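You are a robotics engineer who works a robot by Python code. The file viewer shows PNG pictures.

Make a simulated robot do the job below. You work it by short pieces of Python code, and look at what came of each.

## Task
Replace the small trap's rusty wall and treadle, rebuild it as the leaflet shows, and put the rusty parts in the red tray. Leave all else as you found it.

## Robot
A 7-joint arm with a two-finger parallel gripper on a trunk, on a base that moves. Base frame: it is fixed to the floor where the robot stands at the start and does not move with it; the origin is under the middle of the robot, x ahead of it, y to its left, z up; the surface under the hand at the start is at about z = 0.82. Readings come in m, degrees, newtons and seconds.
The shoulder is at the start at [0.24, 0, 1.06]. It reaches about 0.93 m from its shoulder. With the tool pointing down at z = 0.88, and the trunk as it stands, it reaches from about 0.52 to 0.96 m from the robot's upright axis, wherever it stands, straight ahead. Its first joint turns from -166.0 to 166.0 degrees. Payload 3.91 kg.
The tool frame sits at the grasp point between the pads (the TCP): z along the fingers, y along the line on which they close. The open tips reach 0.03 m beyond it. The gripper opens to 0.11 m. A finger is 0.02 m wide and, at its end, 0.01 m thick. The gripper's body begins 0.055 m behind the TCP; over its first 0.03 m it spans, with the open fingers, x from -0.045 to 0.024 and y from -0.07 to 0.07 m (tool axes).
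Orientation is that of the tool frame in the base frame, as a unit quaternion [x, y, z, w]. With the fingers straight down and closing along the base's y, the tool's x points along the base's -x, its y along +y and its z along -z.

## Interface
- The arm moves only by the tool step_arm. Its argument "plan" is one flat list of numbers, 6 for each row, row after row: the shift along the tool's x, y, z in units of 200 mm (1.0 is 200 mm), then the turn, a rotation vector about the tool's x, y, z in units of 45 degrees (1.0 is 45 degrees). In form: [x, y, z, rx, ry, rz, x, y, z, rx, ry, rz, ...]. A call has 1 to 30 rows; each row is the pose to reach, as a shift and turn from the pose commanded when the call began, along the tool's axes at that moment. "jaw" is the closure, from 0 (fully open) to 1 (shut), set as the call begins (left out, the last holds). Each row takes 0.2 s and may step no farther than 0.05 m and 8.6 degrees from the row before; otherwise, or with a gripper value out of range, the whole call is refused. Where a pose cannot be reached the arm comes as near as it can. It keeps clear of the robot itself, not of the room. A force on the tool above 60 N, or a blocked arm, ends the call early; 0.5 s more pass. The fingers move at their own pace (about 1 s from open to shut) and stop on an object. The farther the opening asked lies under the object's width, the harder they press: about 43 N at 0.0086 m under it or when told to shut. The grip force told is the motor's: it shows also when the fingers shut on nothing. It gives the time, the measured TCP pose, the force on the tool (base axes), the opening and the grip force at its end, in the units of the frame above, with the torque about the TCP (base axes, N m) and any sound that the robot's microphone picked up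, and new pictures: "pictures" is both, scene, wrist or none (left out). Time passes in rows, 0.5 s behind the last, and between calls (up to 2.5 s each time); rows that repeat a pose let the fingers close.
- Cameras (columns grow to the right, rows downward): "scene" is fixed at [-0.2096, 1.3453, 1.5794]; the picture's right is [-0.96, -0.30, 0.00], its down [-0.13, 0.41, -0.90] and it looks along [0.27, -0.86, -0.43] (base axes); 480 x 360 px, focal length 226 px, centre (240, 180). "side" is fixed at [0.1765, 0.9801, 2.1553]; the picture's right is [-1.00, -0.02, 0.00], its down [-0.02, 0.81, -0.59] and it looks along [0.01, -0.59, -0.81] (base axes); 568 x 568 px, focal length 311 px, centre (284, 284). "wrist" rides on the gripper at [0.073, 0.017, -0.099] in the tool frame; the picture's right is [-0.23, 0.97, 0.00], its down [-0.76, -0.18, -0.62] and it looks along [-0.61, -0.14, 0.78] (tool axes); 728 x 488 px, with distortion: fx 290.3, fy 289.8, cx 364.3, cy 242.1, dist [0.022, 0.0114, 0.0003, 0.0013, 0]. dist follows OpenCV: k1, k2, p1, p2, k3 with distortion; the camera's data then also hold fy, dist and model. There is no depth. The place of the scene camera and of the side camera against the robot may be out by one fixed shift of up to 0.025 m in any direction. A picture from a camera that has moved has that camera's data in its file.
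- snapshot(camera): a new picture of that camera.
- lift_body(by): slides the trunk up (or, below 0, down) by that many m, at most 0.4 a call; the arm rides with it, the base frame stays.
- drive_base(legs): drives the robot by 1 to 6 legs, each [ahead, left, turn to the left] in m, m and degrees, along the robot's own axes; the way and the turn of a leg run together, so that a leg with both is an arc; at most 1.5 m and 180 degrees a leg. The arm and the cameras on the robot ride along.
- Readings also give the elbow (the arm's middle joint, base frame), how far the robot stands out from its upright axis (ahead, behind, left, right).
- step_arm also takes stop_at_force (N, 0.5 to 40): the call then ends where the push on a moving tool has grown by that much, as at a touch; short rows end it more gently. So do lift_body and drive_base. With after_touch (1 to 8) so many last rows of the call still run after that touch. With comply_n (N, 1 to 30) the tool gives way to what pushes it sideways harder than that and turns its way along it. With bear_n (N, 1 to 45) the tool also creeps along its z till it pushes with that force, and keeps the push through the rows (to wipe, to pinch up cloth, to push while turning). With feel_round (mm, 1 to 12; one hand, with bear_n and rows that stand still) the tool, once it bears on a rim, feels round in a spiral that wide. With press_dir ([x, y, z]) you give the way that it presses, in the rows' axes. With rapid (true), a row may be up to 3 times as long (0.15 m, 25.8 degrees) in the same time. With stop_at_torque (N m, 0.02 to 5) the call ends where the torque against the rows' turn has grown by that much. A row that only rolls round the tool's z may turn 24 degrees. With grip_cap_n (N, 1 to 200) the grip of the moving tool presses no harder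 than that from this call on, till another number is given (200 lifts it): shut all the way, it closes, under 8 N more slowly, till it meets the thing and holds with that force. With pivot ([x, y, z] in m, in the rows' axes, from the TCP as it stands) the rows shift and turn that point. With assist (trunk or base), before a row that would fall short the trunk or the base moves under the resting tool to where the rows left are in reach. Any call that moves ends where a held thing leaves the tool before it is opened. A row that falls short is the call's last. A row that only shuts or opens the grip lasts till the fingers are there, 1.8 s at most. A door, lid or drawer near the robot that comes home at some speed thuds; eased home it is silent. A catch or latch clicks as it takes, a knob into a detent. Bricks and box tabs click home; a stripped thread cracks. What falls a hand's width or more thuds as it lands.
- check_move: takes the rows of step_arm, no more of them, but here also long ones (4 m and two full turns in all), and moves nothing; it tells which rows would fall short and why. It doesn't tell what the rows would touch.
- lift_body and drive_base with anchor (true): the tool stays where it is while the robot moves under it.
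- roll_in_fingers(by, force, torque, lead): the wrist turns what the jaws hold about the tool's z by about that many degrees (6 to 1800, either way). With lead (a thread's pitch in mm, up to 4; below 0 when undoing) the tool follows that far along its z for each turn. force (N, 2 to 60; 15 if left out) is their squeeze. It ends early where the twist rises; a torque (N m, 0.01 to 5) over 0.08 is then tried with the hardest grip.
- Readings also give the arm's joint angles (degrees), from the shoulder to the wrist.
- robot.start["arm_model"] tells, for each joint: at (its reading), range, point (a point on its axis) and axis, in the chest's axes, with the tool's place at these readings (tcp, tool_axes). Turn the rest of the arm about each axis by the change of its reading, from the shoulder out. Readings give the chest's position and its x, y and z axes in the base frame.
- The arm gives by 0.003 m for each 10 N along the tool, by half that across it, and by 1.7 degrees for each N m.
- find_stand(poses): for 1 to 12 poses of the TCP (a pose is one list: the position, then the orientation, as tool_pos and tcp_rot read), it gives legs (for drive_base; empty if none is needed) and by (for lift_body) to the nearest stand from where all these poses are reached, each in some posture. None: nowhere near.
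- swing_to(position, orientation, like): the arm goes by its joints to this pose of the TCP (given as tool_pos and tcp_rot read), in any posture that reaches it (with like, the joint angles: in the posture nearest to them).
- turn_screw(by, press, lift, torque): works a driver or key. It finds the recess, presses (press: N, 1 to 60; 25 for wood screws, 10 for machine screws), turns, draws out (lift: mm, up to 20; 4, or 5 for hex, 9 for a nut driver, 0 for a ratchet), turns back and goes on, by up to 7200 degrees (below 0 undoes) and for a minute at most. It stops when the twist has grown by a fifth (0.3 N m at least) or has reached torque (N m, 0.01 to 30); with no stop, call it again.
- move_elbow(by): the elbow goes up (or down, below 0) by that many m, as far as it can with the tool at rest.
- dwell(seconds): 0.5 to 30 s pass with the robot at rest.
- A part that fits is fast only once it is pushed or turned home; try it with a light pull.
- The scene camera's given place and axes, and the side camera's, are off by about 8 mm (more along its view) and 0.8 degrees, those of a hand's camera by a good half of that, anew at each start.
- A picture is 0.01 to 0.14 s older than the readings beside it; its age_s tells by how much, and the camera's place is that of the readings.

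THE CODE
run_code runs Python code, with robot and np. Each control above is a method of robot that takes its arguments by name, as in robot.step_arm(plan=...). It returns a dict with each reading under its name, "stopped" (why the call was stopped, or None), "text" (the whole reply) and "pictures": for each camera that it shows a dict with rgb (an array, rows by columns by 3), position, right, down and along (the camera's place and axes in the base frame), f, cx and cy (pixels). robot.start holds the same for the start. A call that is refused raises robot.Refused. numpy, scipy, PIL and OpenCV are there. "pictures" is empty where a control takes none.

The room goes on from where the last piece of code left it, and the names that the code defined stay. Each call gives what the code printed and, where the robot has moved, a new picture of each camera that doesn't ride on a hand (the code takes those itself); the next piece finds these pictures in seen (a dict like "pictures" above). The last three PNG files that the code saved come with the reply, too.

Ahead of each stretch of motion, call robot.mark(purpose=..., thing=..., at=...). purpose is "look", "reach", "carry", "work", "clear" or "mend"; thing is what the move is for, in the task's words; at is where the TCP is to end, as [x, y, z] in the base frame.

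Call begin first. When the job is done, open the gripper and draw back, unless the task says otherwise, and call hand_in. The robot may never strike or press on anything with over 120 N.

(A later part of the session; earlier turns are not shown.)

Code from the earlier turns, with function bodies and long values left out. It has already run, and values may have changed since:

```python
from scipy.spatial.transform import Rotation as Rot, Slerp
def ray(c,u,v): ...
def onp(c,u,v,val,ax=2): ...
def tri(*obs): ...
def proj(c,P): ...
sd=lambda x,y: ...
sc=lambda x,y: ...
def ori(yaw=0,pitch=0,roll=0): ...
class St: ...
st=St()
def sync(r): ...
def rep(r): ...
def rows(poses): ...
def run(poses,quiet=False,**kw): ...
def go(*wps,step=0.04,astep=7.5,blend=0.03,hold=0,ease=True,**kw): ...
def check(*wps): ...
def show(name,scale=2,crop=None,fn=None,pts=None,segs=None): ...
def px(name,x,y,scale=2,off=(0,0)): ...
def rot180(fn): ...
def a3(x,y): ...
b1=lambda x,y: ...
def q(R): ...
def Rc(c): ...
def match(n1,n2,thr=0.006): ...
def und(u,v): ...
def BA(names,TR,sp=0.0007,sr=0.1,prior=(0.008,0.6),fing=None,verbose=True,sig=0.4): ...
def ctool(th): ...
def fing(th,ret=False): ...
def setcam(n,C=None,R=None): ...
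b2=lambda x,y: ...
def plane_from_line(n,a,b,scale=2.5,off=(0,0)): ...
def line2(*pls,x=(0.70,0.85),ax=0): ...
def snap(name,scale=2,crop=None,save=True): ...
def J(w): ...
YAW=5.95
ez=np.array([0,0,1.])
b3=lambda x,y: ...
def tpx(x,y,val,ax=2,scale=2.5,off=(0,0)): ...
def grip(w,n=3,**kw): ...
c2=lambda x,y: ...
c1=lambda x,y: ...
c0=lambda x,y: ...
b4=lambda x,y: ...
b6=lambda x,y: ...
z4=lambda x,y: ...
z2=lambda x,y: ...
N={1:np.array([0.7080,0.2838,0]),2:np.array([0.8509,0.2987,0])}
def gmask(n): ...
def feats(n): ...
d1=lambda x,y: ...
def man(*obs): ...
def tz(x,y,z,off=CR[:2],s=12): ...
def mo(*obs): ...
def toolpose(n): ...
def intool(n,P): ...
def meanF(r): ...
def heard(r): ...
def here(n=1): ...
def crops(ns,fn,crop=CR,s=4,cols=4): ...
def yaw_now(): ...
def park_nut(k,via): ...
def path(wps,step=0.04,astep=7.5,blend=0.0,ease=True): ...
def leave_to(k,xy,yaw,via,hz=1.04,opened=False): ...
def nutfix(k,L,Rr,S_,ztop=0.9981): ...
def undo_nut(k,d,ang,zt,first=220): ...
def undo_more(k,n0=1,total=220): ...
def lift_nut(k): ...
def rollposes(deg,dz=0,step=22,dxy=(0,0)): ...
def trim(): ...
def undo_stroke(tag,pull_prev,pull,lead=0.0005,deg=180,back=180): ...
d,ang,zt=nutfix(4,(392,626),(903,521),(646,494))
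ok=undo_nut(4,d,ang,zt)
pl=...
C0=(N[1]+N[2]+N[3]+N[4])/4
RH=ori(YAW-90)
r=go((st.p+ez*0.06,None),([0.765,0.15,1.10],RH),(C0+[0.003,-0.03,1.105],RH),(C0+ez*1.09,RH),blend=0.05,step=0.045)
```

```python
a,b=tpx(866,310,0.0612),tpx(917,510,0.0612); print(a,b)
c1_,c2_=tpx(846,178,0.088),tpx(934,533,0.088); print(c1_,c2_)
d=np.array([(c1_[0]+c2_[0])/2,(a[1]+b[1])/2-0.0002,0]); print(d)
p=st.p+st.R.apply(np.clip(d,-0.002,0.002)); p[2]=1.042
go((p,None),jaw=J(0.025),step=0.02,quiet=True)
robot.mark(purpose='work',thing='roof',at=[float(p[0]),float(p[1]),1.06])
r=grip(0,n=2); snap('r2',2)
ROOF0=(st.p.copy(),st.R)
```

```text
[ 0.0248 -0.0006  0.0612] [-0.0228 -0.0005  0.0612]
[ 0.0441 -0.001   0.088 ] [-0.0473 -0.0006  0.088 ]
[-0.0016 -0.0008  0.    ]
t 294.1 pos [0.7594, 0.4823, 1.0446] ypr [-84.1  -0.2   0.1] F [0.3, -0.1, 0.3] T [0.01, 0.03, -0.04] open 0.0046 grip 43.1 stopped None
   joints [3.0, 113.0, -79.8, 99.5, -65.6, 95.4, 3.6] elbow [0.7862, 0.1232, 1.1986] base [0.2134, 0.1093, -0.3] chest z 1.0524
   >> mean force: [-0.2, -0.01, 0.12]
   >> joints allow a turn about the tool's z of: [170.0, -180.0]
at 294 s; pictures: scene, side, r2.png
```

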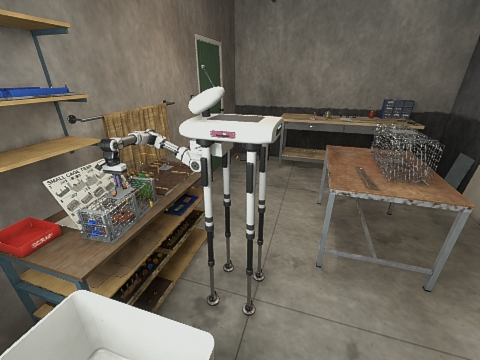

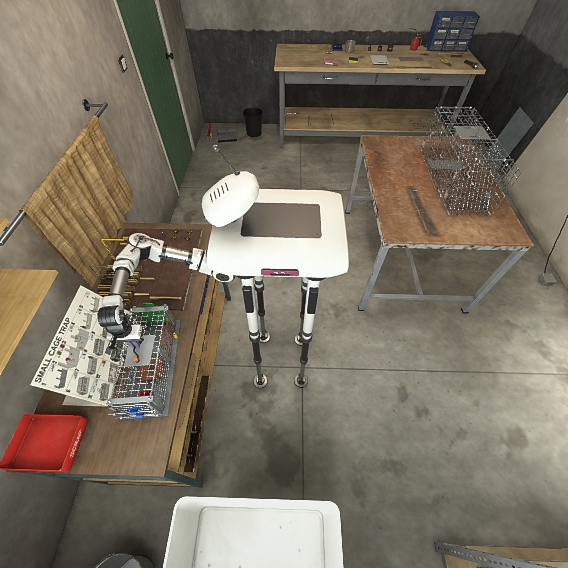

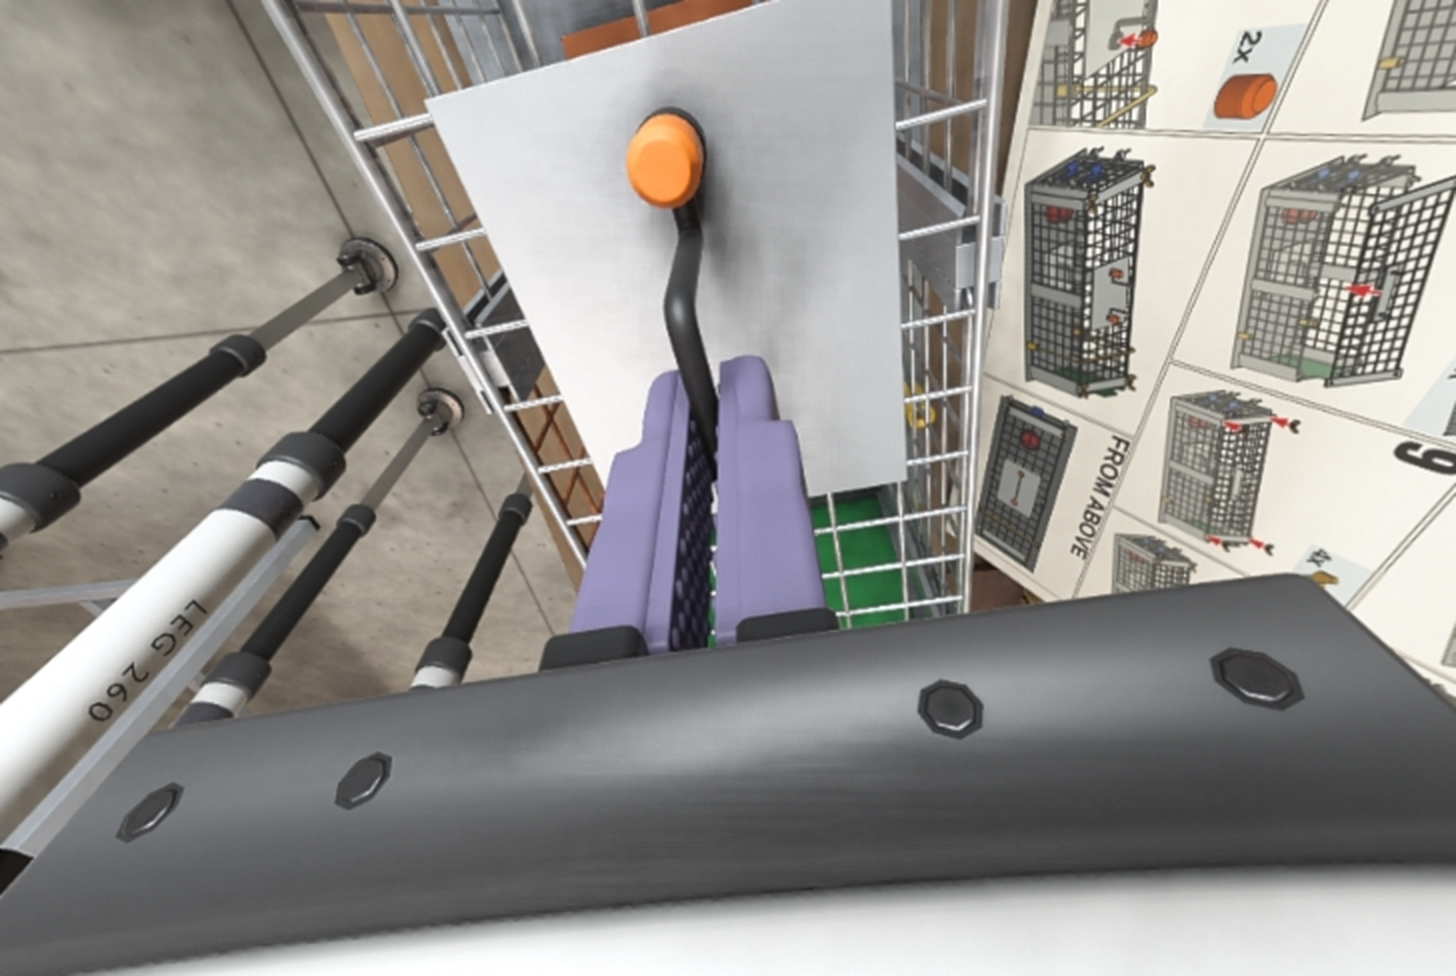

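```python
r=go((st.p+ez*0.016,None),step=0.003,ease=False,stop_at_force=12)
snap('r3',2)
ROOF1=(st.p.copy(),st.R)
```

```text
t 295.8 pos [0.7592, 0.4826, 1.0579] ypr [-84.1  -0.2   0. ] F [0.1, -0.5, -4.7] T [-0.02, 0.03, 0.01] open 0.0046 grip 42.8 stopped None
   joints [2.9, 114.0, -78.7, 98.2, -64.5, 96.7, 3.1] elbow [0.7855, 0.1246, 1.2065] base [0.2134, 0.1093, -0.3] chest z 1.0524
   >> joints allow a turn about the tool's z of: [170.0, -180.0]
at 296 s; pictures: scene, side, r3.png
```

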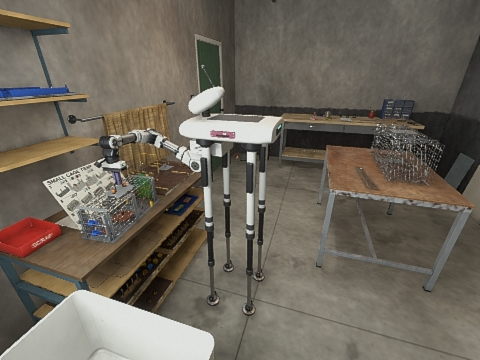

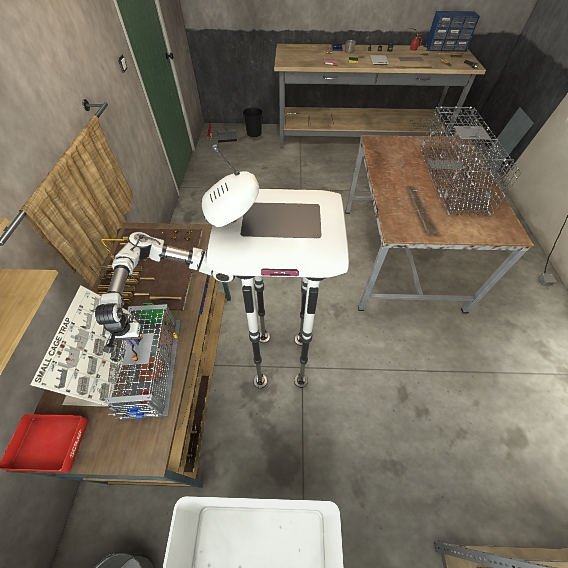

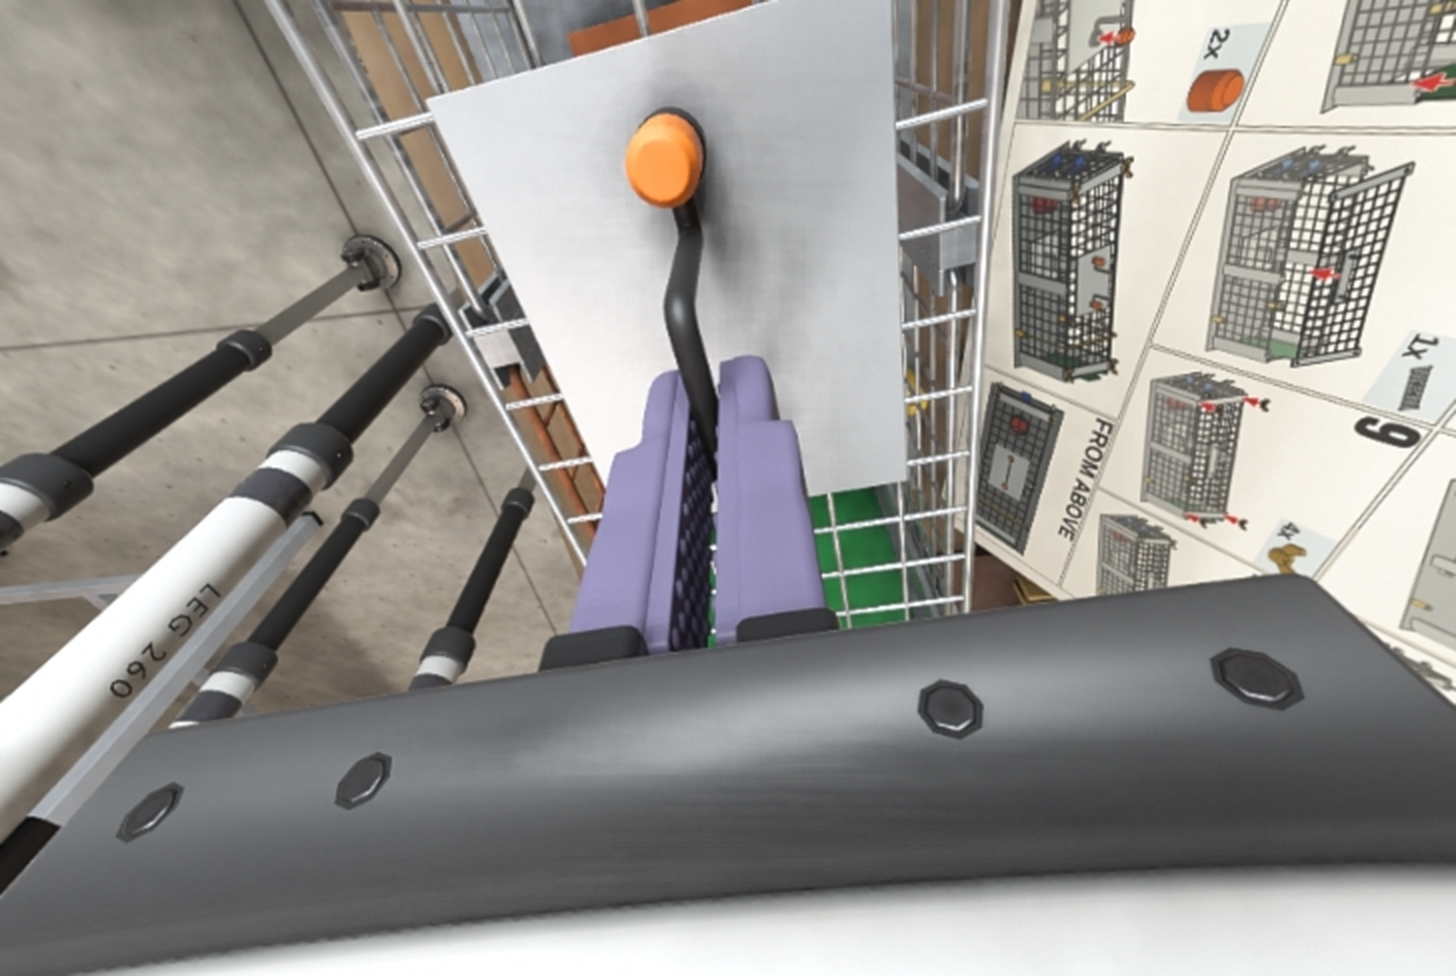

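```python
RR=np.array([0.786,-0.008,0]); RRo=ori(-89.6)
robot.mark(purpose='carry',thing='roof',at=[0.786,-0.008,0.908])
r=go((st.p+ez*0.058,None),(RR+[0,0,1.116],RRo),(RR+ez*0.922,RRo),blend=0.035,step=0.032)
snap('r4',2)
```

```text
t 301.0 pos [0.7866, -0.0072, 0.9221] ypr [-89.7  -0.2   0. ] F [0.3, 0.7, -4.7] T [0.0, 0.01, -0.01] open 0.0046 grip 43.0 stopped None
   joints [85.9, 95.5, -79.5, 131.9, -78.7, 93.9, -43.6] elbow [0.5152, -0.2436, 1.0968] base [0.2134, 0.1093, -0.3] chest z 1.0525
   >> joints allow a turn about the tool's z of: [160.0, -130.0]
at 301 s; pictures: scene, side, r4.png
```

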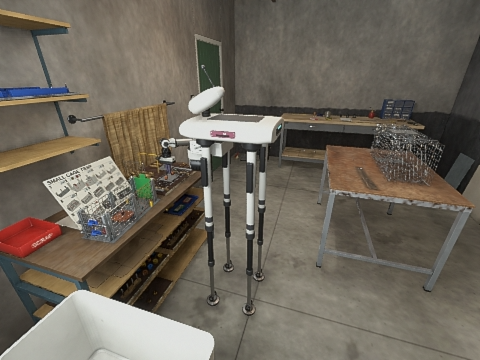

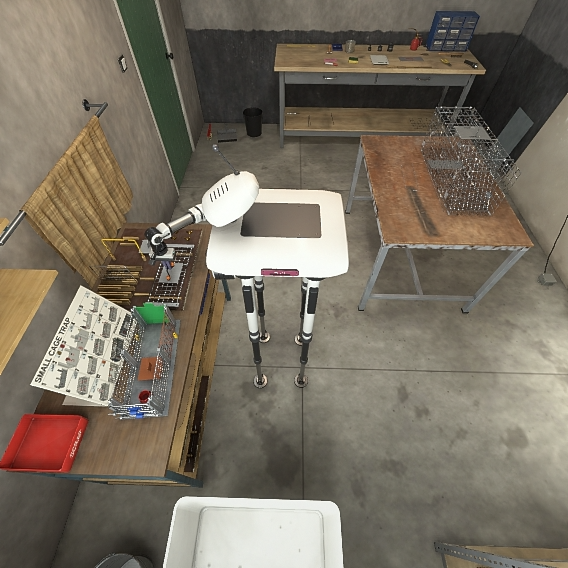

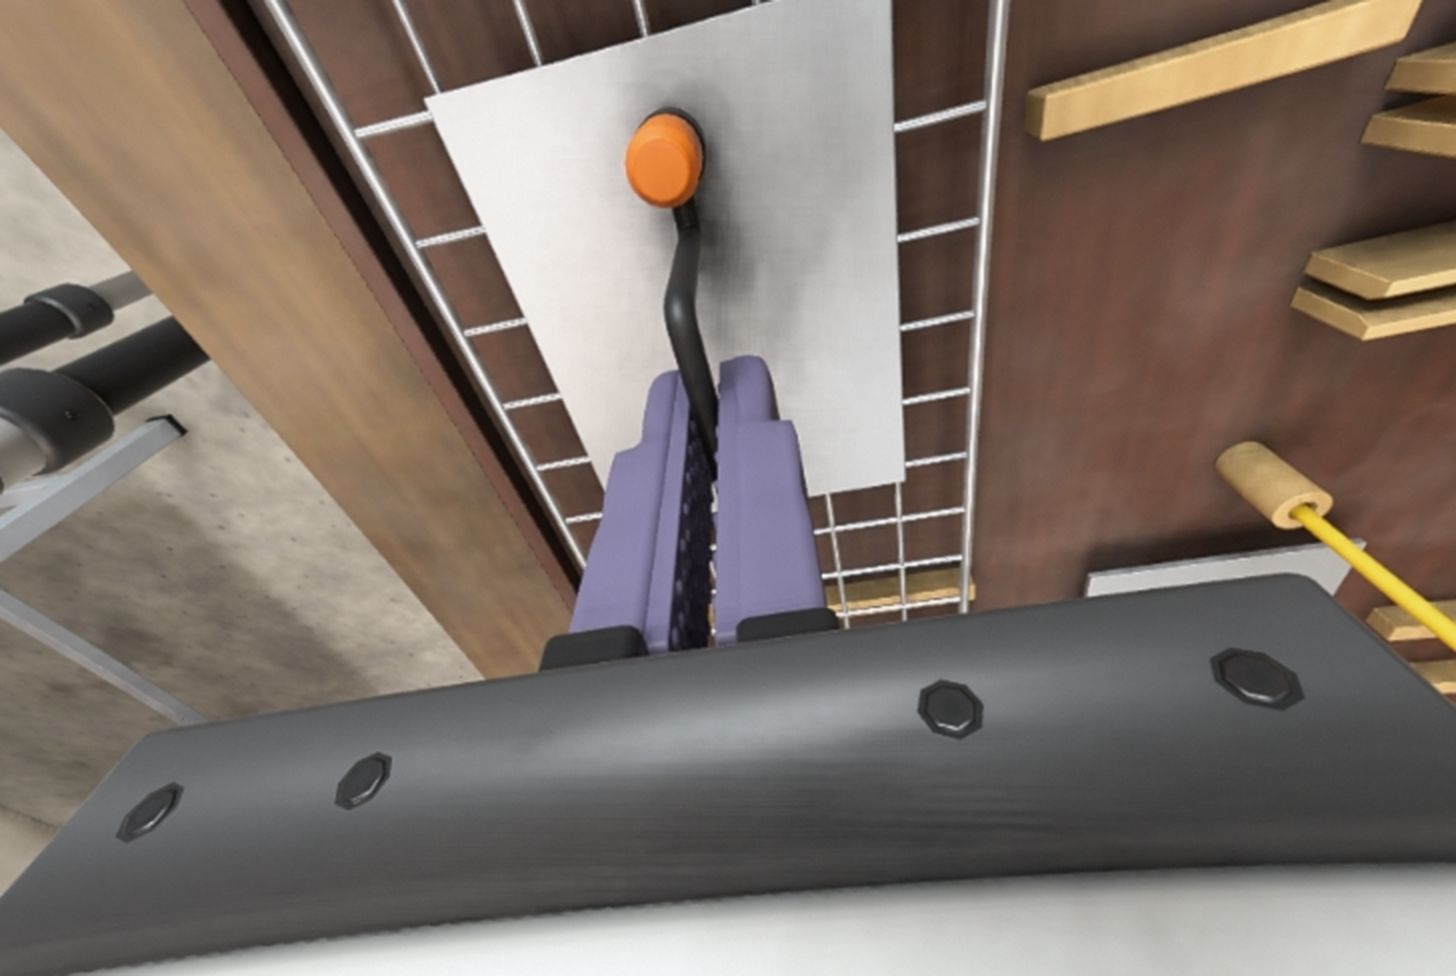

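```python
r=go((RR+ez*0.900,None),step=0.0025,ease=False,stop_at_force=5.5)
ROOFP=(st.p.copy(),st.R); snap('r5',save=False)
assert r['stopped'] and r['ft_force'][2]>-2.5
robot.mark(purpose='clear',thing='roof',at=[0.786,-0.008,0.97])
grip(0.03,n=1,quiet=True); snap('r6',save=False)
WC=(N[1]*0.75+N[4]*0.25); print(WC)
robot.mark(purpose='reach',thing='rusty wall',at=[float(WC[0]),float(WC[1]),0.96])
r=go((st.p+ez*0.07,None),([0.76,0.17,1.06],RH),(WC+[0.0,0.0,1.06],RH),(WC+ez*1.035,RH),blend=0.05,step=0.045)
snap('w1',2.5)
```

```text
END OFF by 0.0113
t 302.9 pos [0.7873, -0.0081, 0.9112] ypr [-89.7  -0.2   0. ] F [0.8, -1.0, -3.1] T [-0.06, 0.02, -0.03] open 0.0046 grip 42.9 stopped stopped in row 7: the force on the tool changed by as much as was asked; the commanded pose now lies on the row's line, as far along as the tool got
   joints [86.0, 94.9, -81.1, 132.1, -80.2, 93.2, -43.8] elbow [0.5174, -0.2469, 1.0865] base [0.2134, 0.1093, -0.3] chest z 1.0526
   >> joints allow a turn about the tool's z of: [190.0, -130.0]
   >> stopped in row 7: the force on the tool changed by as much as was asked; the commanded pose now lies on the row's line, as far along as the tool got
Traceback (most recent call last):
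  File "code54", line 4, in <module>
    assert r['stopped'] and r['ft_force'][2]>-2.5
           ^^^^^^^^^^^^^^^^^^^^^^^^^^^^^^^^^^^^^^
AssertionError
at 303 s; pictures: scene, side
```

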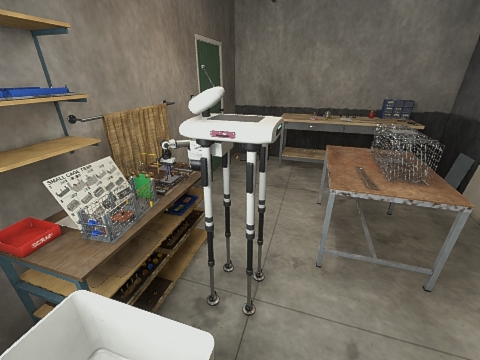

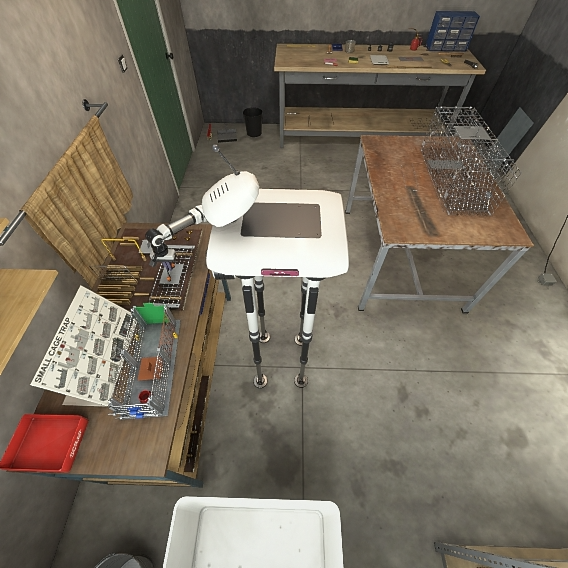

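```python
r=run([(st.p-ez*0.0012,st.R)],quiet=True); print(r['ft_force'])
ROOFP=(st.p.copy(),st.R); snap('r5',save=False)
robot.mark(purpose='clear',thing='roof',at=[0.786,-0.008,0.97])
grip(0.03,n=1,quiet=True); snap('r6',save=False)
WC=(N[1]*0.75+N[4]*0.25); print(WC)
robot.mark(purpose='reach',thing='rusty wall',at=[float(WC[0]),float(WC[1]),0.96])
r=go((st.p+ez*0.07,None),([0.76,0.17,1.06],RH),(WC+[0.0,0.0,1.06],RH),(WC+ez*1.035,RH),blend=0.05,step=0.045)
snap('w1',2.5)
```

```text
[-0.4, 0.2, -0.5]
[0.6977 0.3799 0.    ]
t 307.6 pos [0.6954, 0.3764, 1.0347] ypr [-84.2   0.2   0.3] F [0.7, 0.9, -0.3] T [-0.01, -0.02, 0.01] open 0.0307 grip 0.0 stopped None
   joints [19.5, 111.6, -69.5, 123.1, -61.1, 94.4, 12.5] elbow [0.7758, 0.0274, 1.1964] base [0.2134, 0.1093, -0.3] chest z 1.0522
   >> joints allow a turn about the tool's z of: [160.0, -190.0]
at 308 s; pictures: scene, side, w1.png
```

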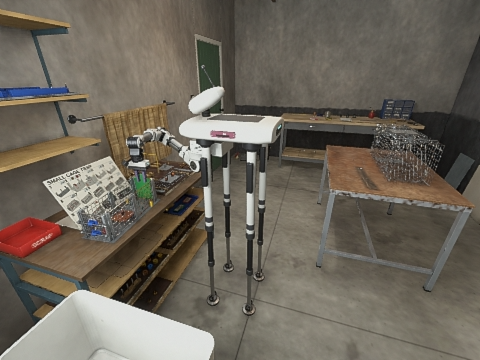

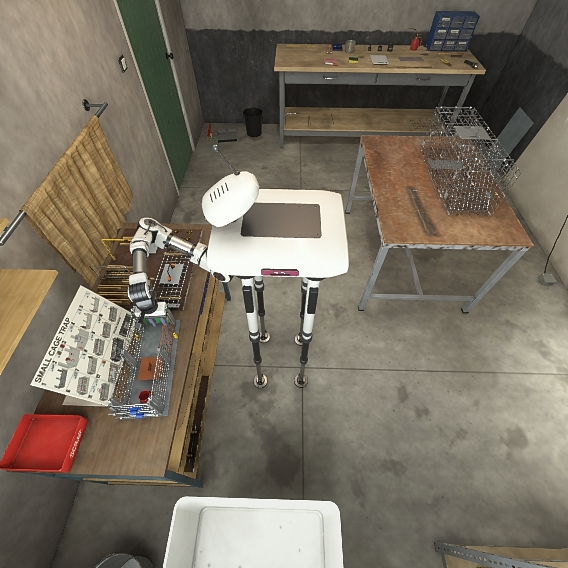

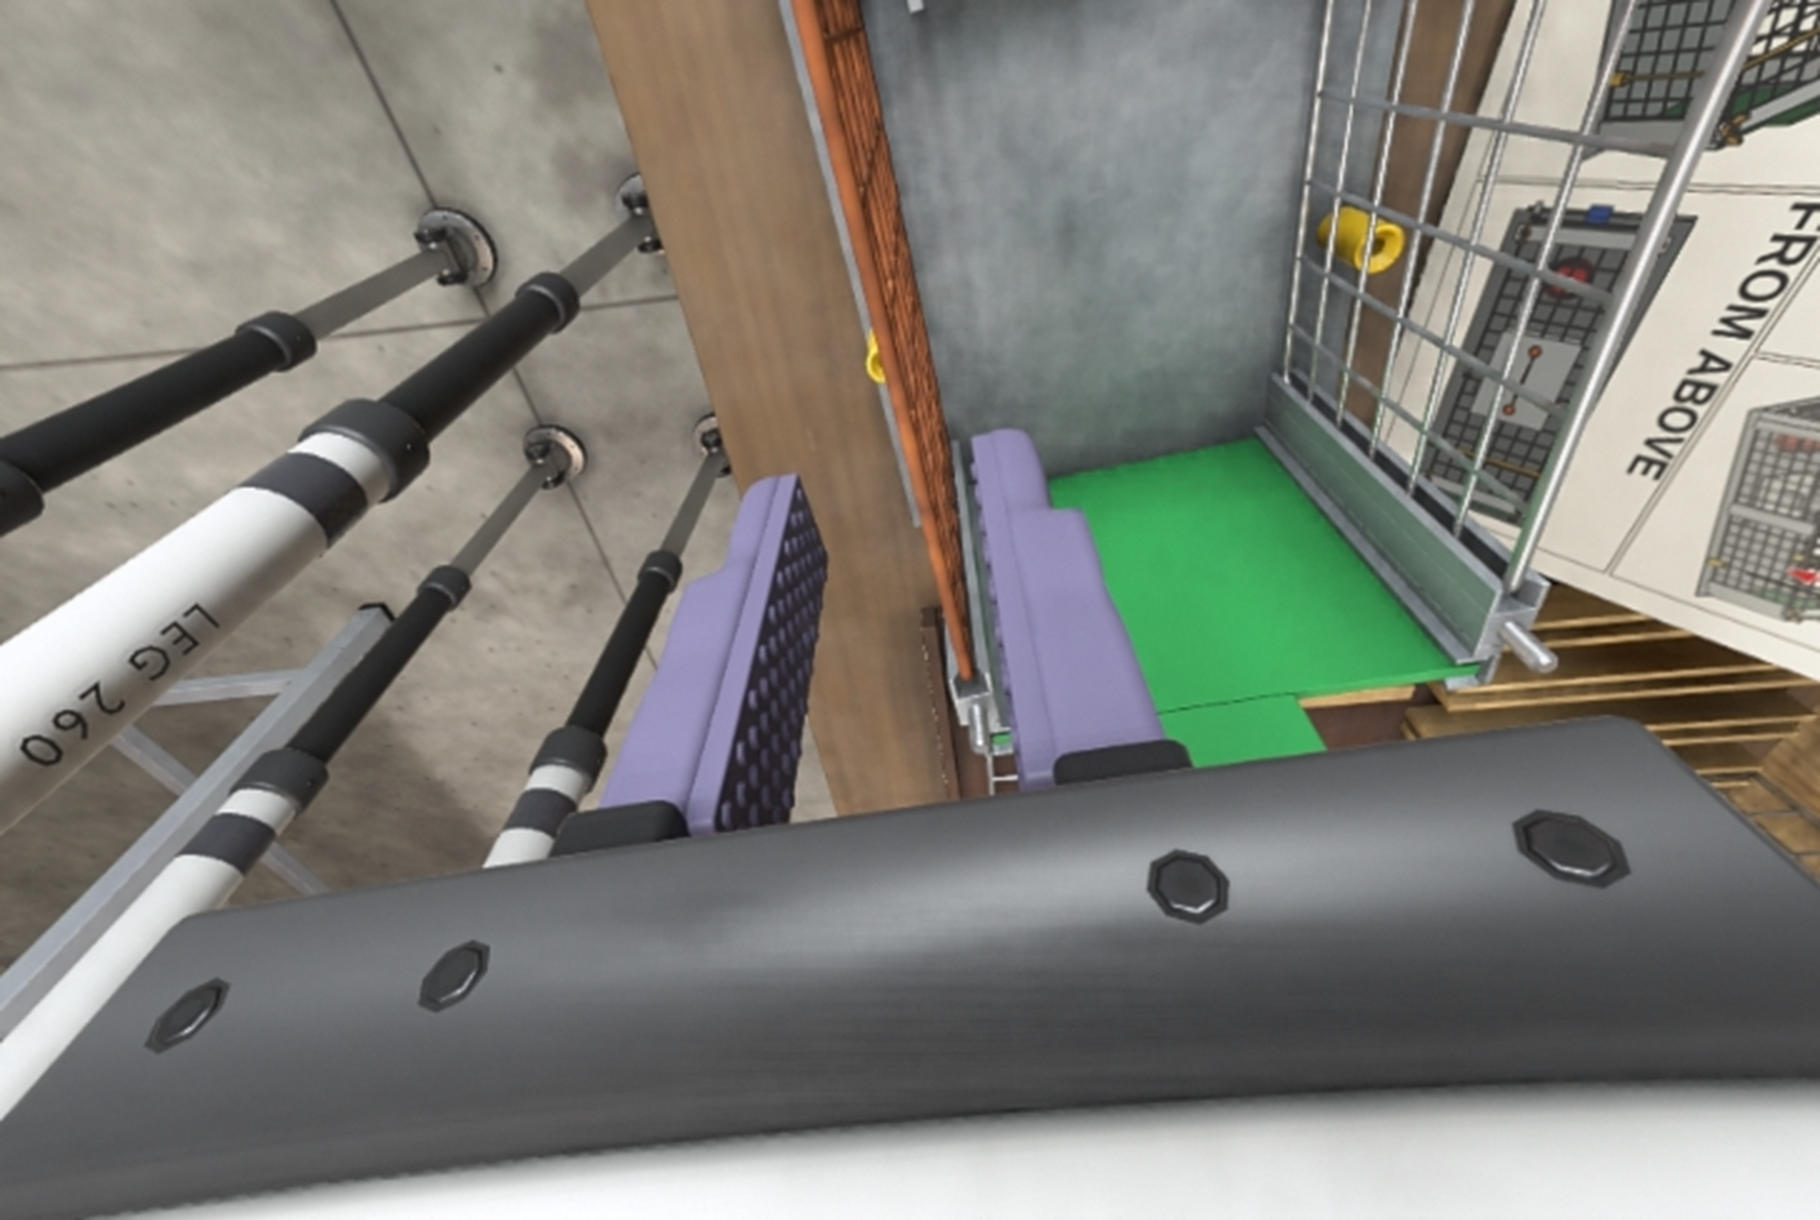

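```python
w1=lambda x,y:px('w1',x,y,2.5); n3=lambda x,y:px('n3h',x,y); n1=lambda x,y:px('n1h',x,y); c3=lambda x,y:px('c3',x,y); c5=lambda x,y:px('c5',x,y)
print(toolpose('w1')[0],st.p)
for z in (0.061,0.063): print(tpx(809,10,z),tpx(966,675,z))
print('studs',tpx(981,745,0.045),tpx(1546,660,0.045))
print('rod',line2(plane_from_line('w1',(809,10),(966,675)),plane_from_line('r3',(517,378),(575,520),2),x=(0.33,0.43),ax=1))
print('body corner',tpx(1630,718,-0.055),tpx(188,916,-0.055), tpx(1630,718,0.024,0),tpx(188,916,0.024,0))
print('new tab top',tri(c2(488,241),c3(397,102),c1(316,490)),tri(c2(566,222),c3(471,82),c1(356,482)))
print('new plate',tri(c2(617,27),c1(401,389),px('a1',476,297)),tri(c2(723,305),c1(476,519),c3(625,184)),tri(c2(515,357),c3(423,235),c1(340,534)),tri(c2(363,100),c1(247,404),px('a1',355,323)))
print('new axle',tri(c2(360,70),c1(243,393),px('a1',349,316)),tri(c2(535,370),c3(440,248),c1(354,539)))
show('n3h',8,(470,60,640,210),'f1.png'); show('d1',8,(130,140,280,260),'f2.png'); show('n1h',6,(0,0,220,150),'f3.png')
```

```text
[0.6939 0.3778 1.0348] [0.6977 0.3799 1.035 ]
[0.0707 0.0023 0.061 ] [-0.0797  0.0014  0.061 ]
[0.0707 0.0021 0.063 ] [-0.0816  0.0012  0.063 ]
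studs [-0.092   0.0025  0.045 ] [-0.0903  0.1438  0.045 ]
rod [array([0.703 , 0.33  , 0.9975]), array([0.6914, 0.43  , 0.9763])]
body corner [ 0.0195  0.0567 -0.055 ] [ 0.0198 -0.0578 -0.055 ] [ 0.024   0.053  -0.0583] [ 0.024  -0.0512 -0.0581]
new tab top (array([ 0.9611, -0.219 ,  0.8716]), [0.0004, 0.0003, 0.0001]) (array([ 0.9602, -0.1896,  0.8709]), [0.002, 0.0004, 0.0023])
new plate (array([ 0.913 , -0.1515,  0.8425]), [0.0001, 0.0005, 0.0004]) (array([ 1.0078, -0.1506,  0.8444]), [0.0004, 0.0002, 0.0004]) (array([ 1.0087, -0.2501,  0.845 ]), [0.0001, 0.0008, 0.0007]) (array([ 0.9136, -0.2512,  0.8406]), [0.0018, 0.0006, 0.0023])
new axle (array([ 0.9057, -0.2468,  0.8423]), [0.0003, 0.0004, 0.0007]) (array([ 1.0169, -0.248 ,  0.8397]), [0.0004, 0.0005, 0.0009])
at 308 s; pictures: f1.png, f2.png, f3.png
```

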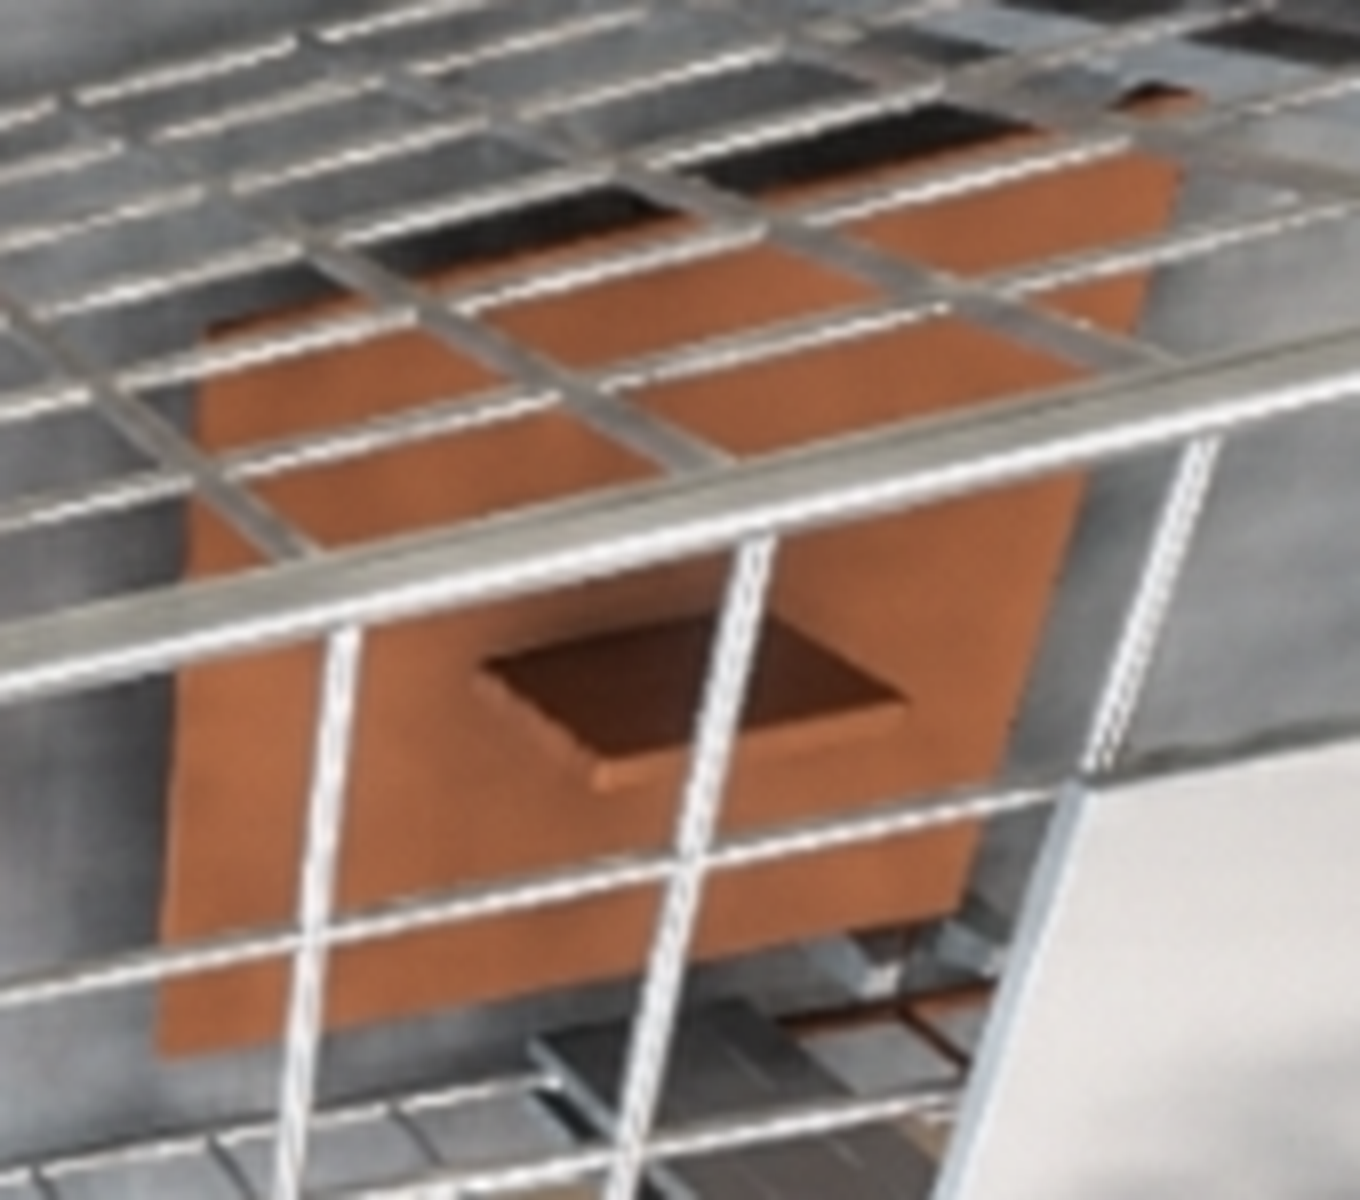

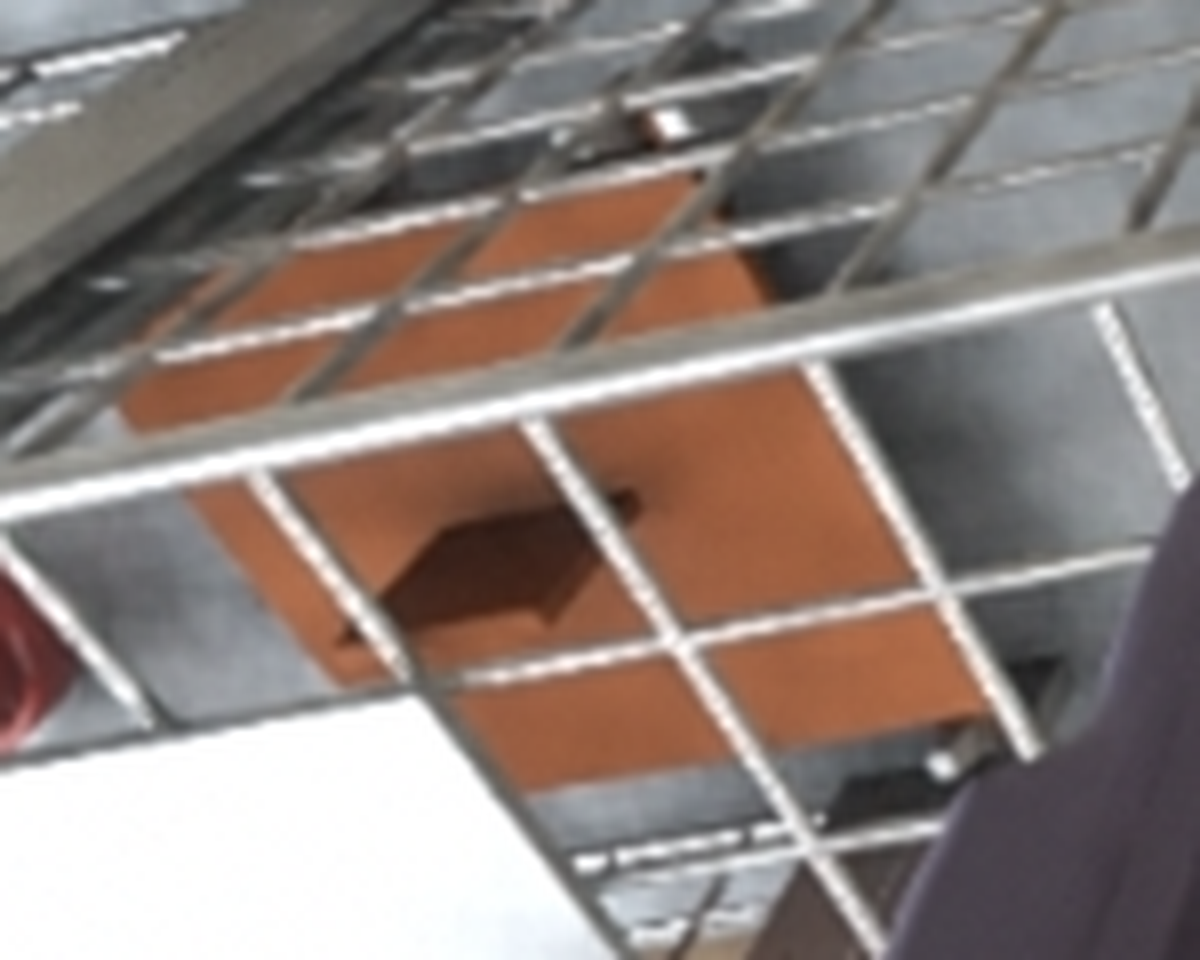

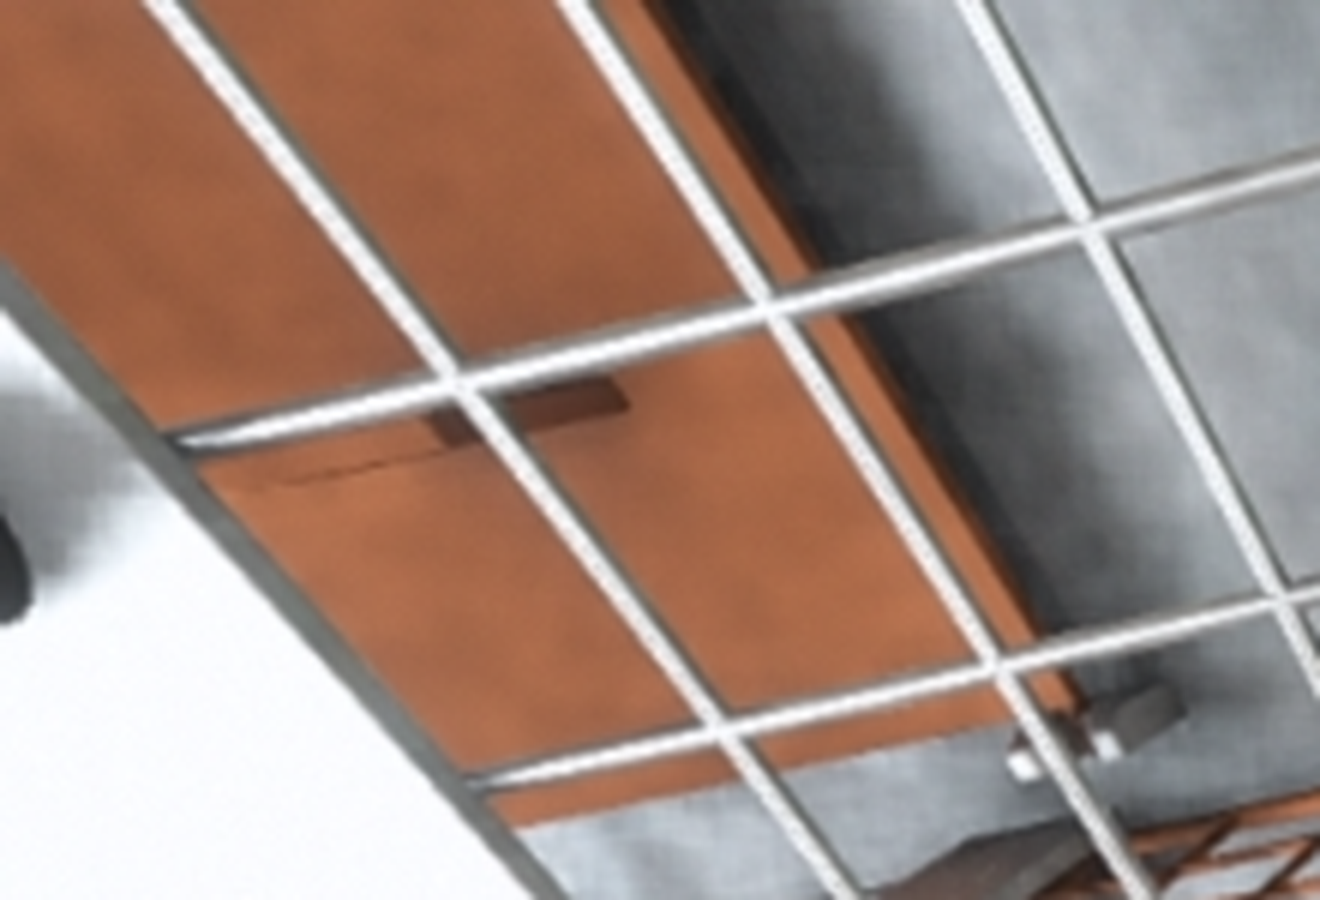

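```python
p=st.p+st.R.apply([0.003,0.0016,0]); p[2]=0.960
r=go((p+ez*0.04,None),(p,None),step=0.02,blend=0.01,jaw=J(0.022),quiet=True)
snap('w2',save=False)
robot.mark(purpose='work',thing='rusty wall',at=[float(p[0]),float(p[1]),1.13])
r=grip(0,n=2); snap('w3',2.5)
WALL0=(st.p.copy(),st.R)
```

```text
t 310.4 pos [0.6968, 0.3812, 0.9583] ypr [-84.2   0.2   0.3] F [0.8, -0.4, 0.0] T [-0.01, 0.02, 0.02] open 0.0026 grip 43.1 stopped None
   joints [18.3, 107.5, -79.3, 127.7, -70.0, 87.7, 14.5] elbow [0.7937, 0.0317, 1.1672] base [0.2134, 0.1093, -0.3] chest z 1.0522
   >> mean force: [0.18, -0.17, -0.07]
   >> joints allow a turn about the tool's z of: [160.0, -190.0]
at 310 s; pictures: scene, side, w3.png
```

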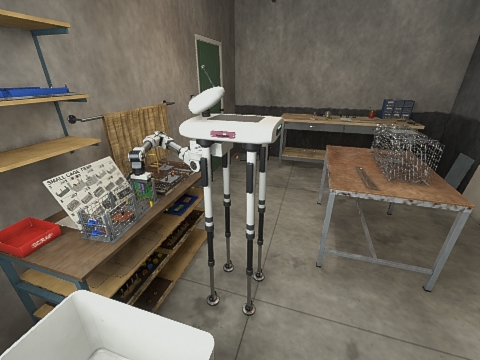

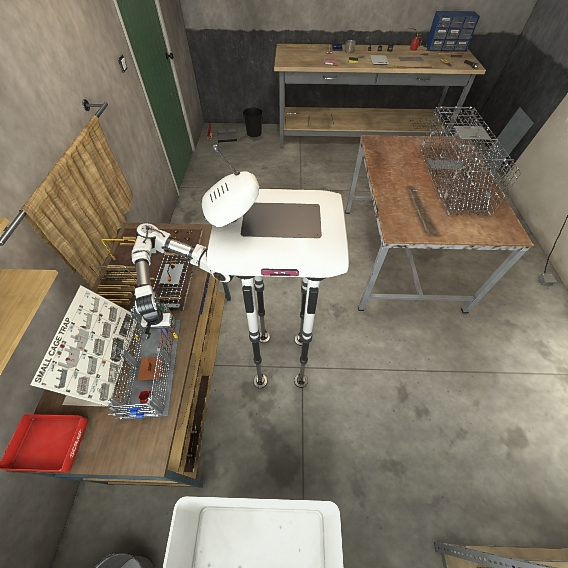

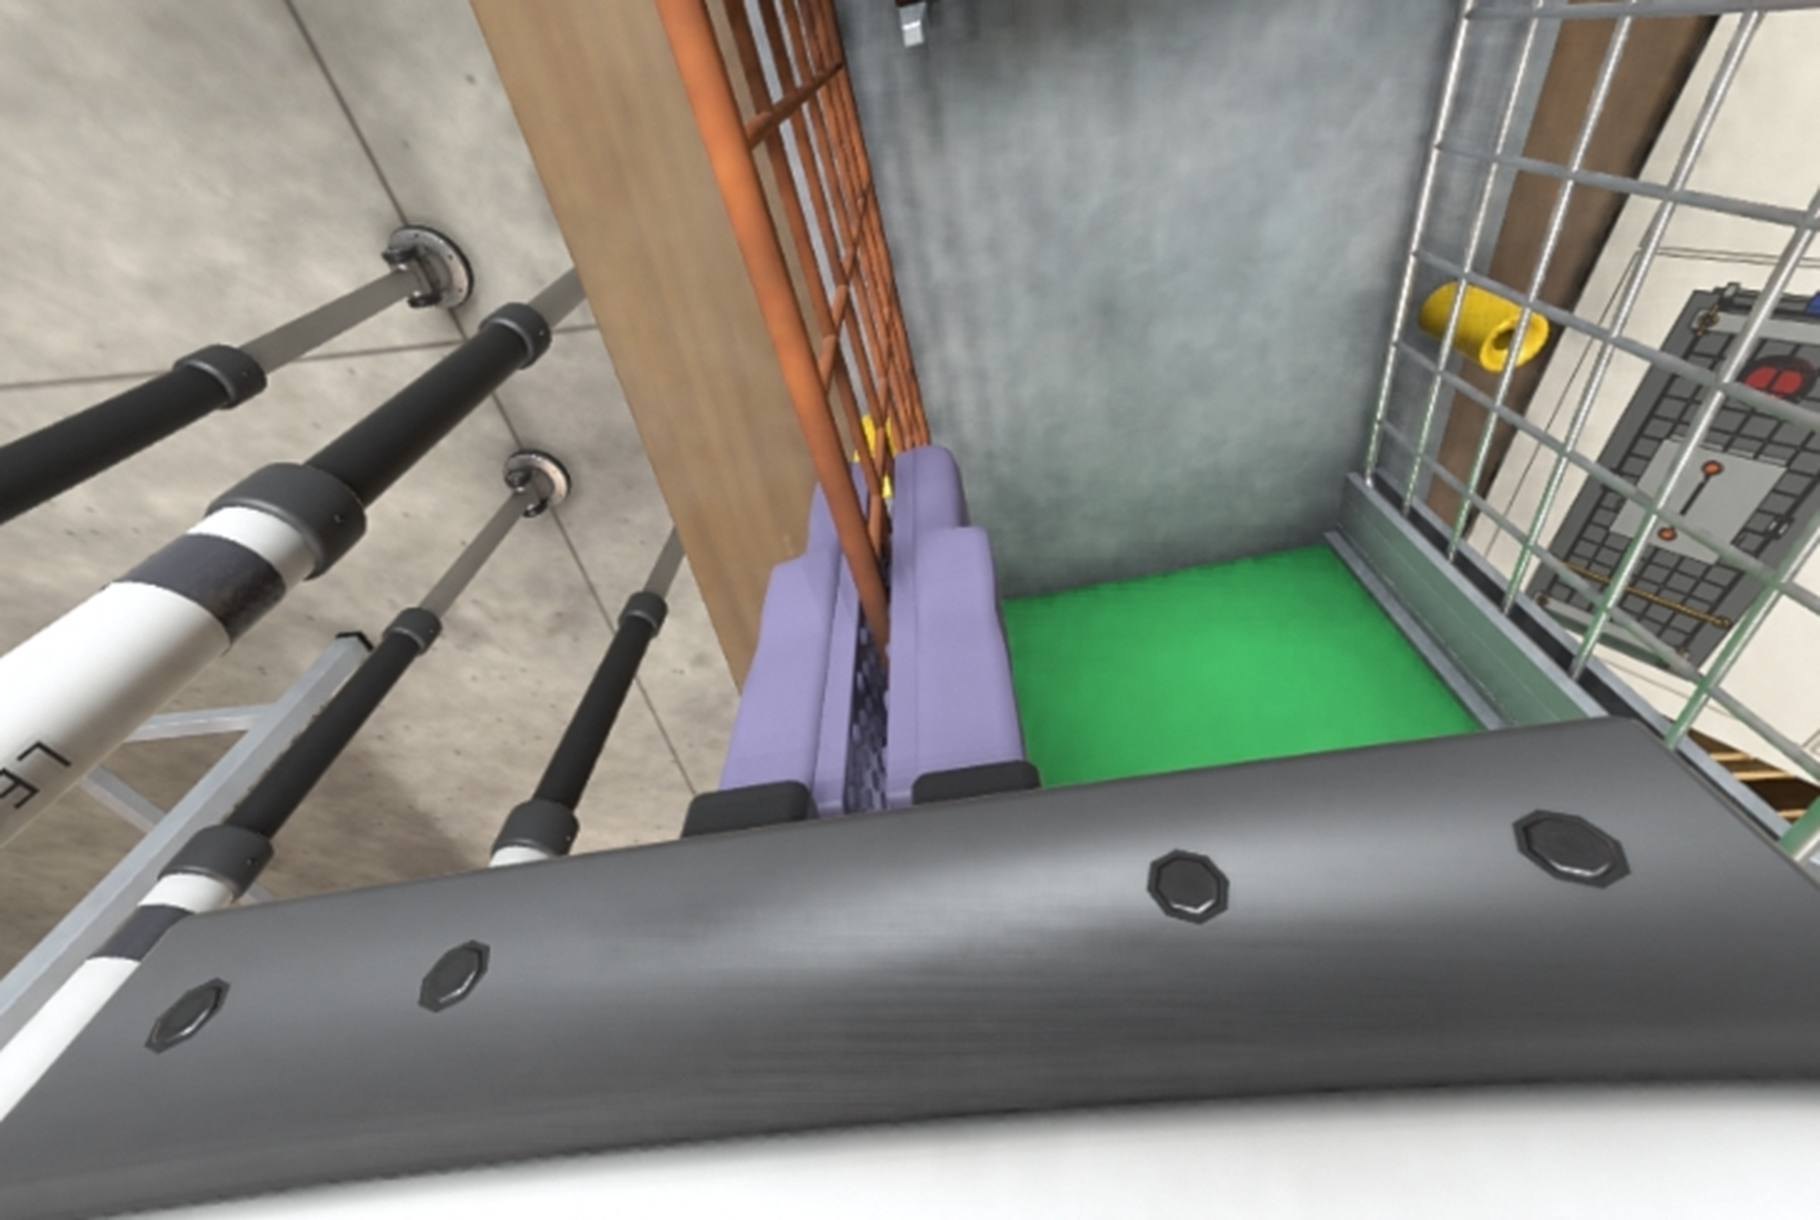

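```python
r=go((st.p+ez*0.157,None),step=0.006,ease=False,stop_at_force=12)
snap('w4',2.5)
WALL1=(st.p.copy(),st.R)
```

```text
t 317.1 pos [0.6969, 0.3824, 1.1162] ypr [-84.2   0.2   0.3] F [-0.8, 0.4, -0.7] T [-0.01, -0.03, 0.0] open 0.0026 grip 43.1 stopped None
   joints [18.4, 117.1, -62.5, 113.7, -53.8, 101.3, 9.7] elbow [0.7621, 0.0407, 1.2339] base [0.2134, 0.1093, -0.3] chest z 1.0522
   >> joints allow a turn about the tool's z of: [160.0, -190.0]
at 317 s; pictures: scene, side, w4.png
```

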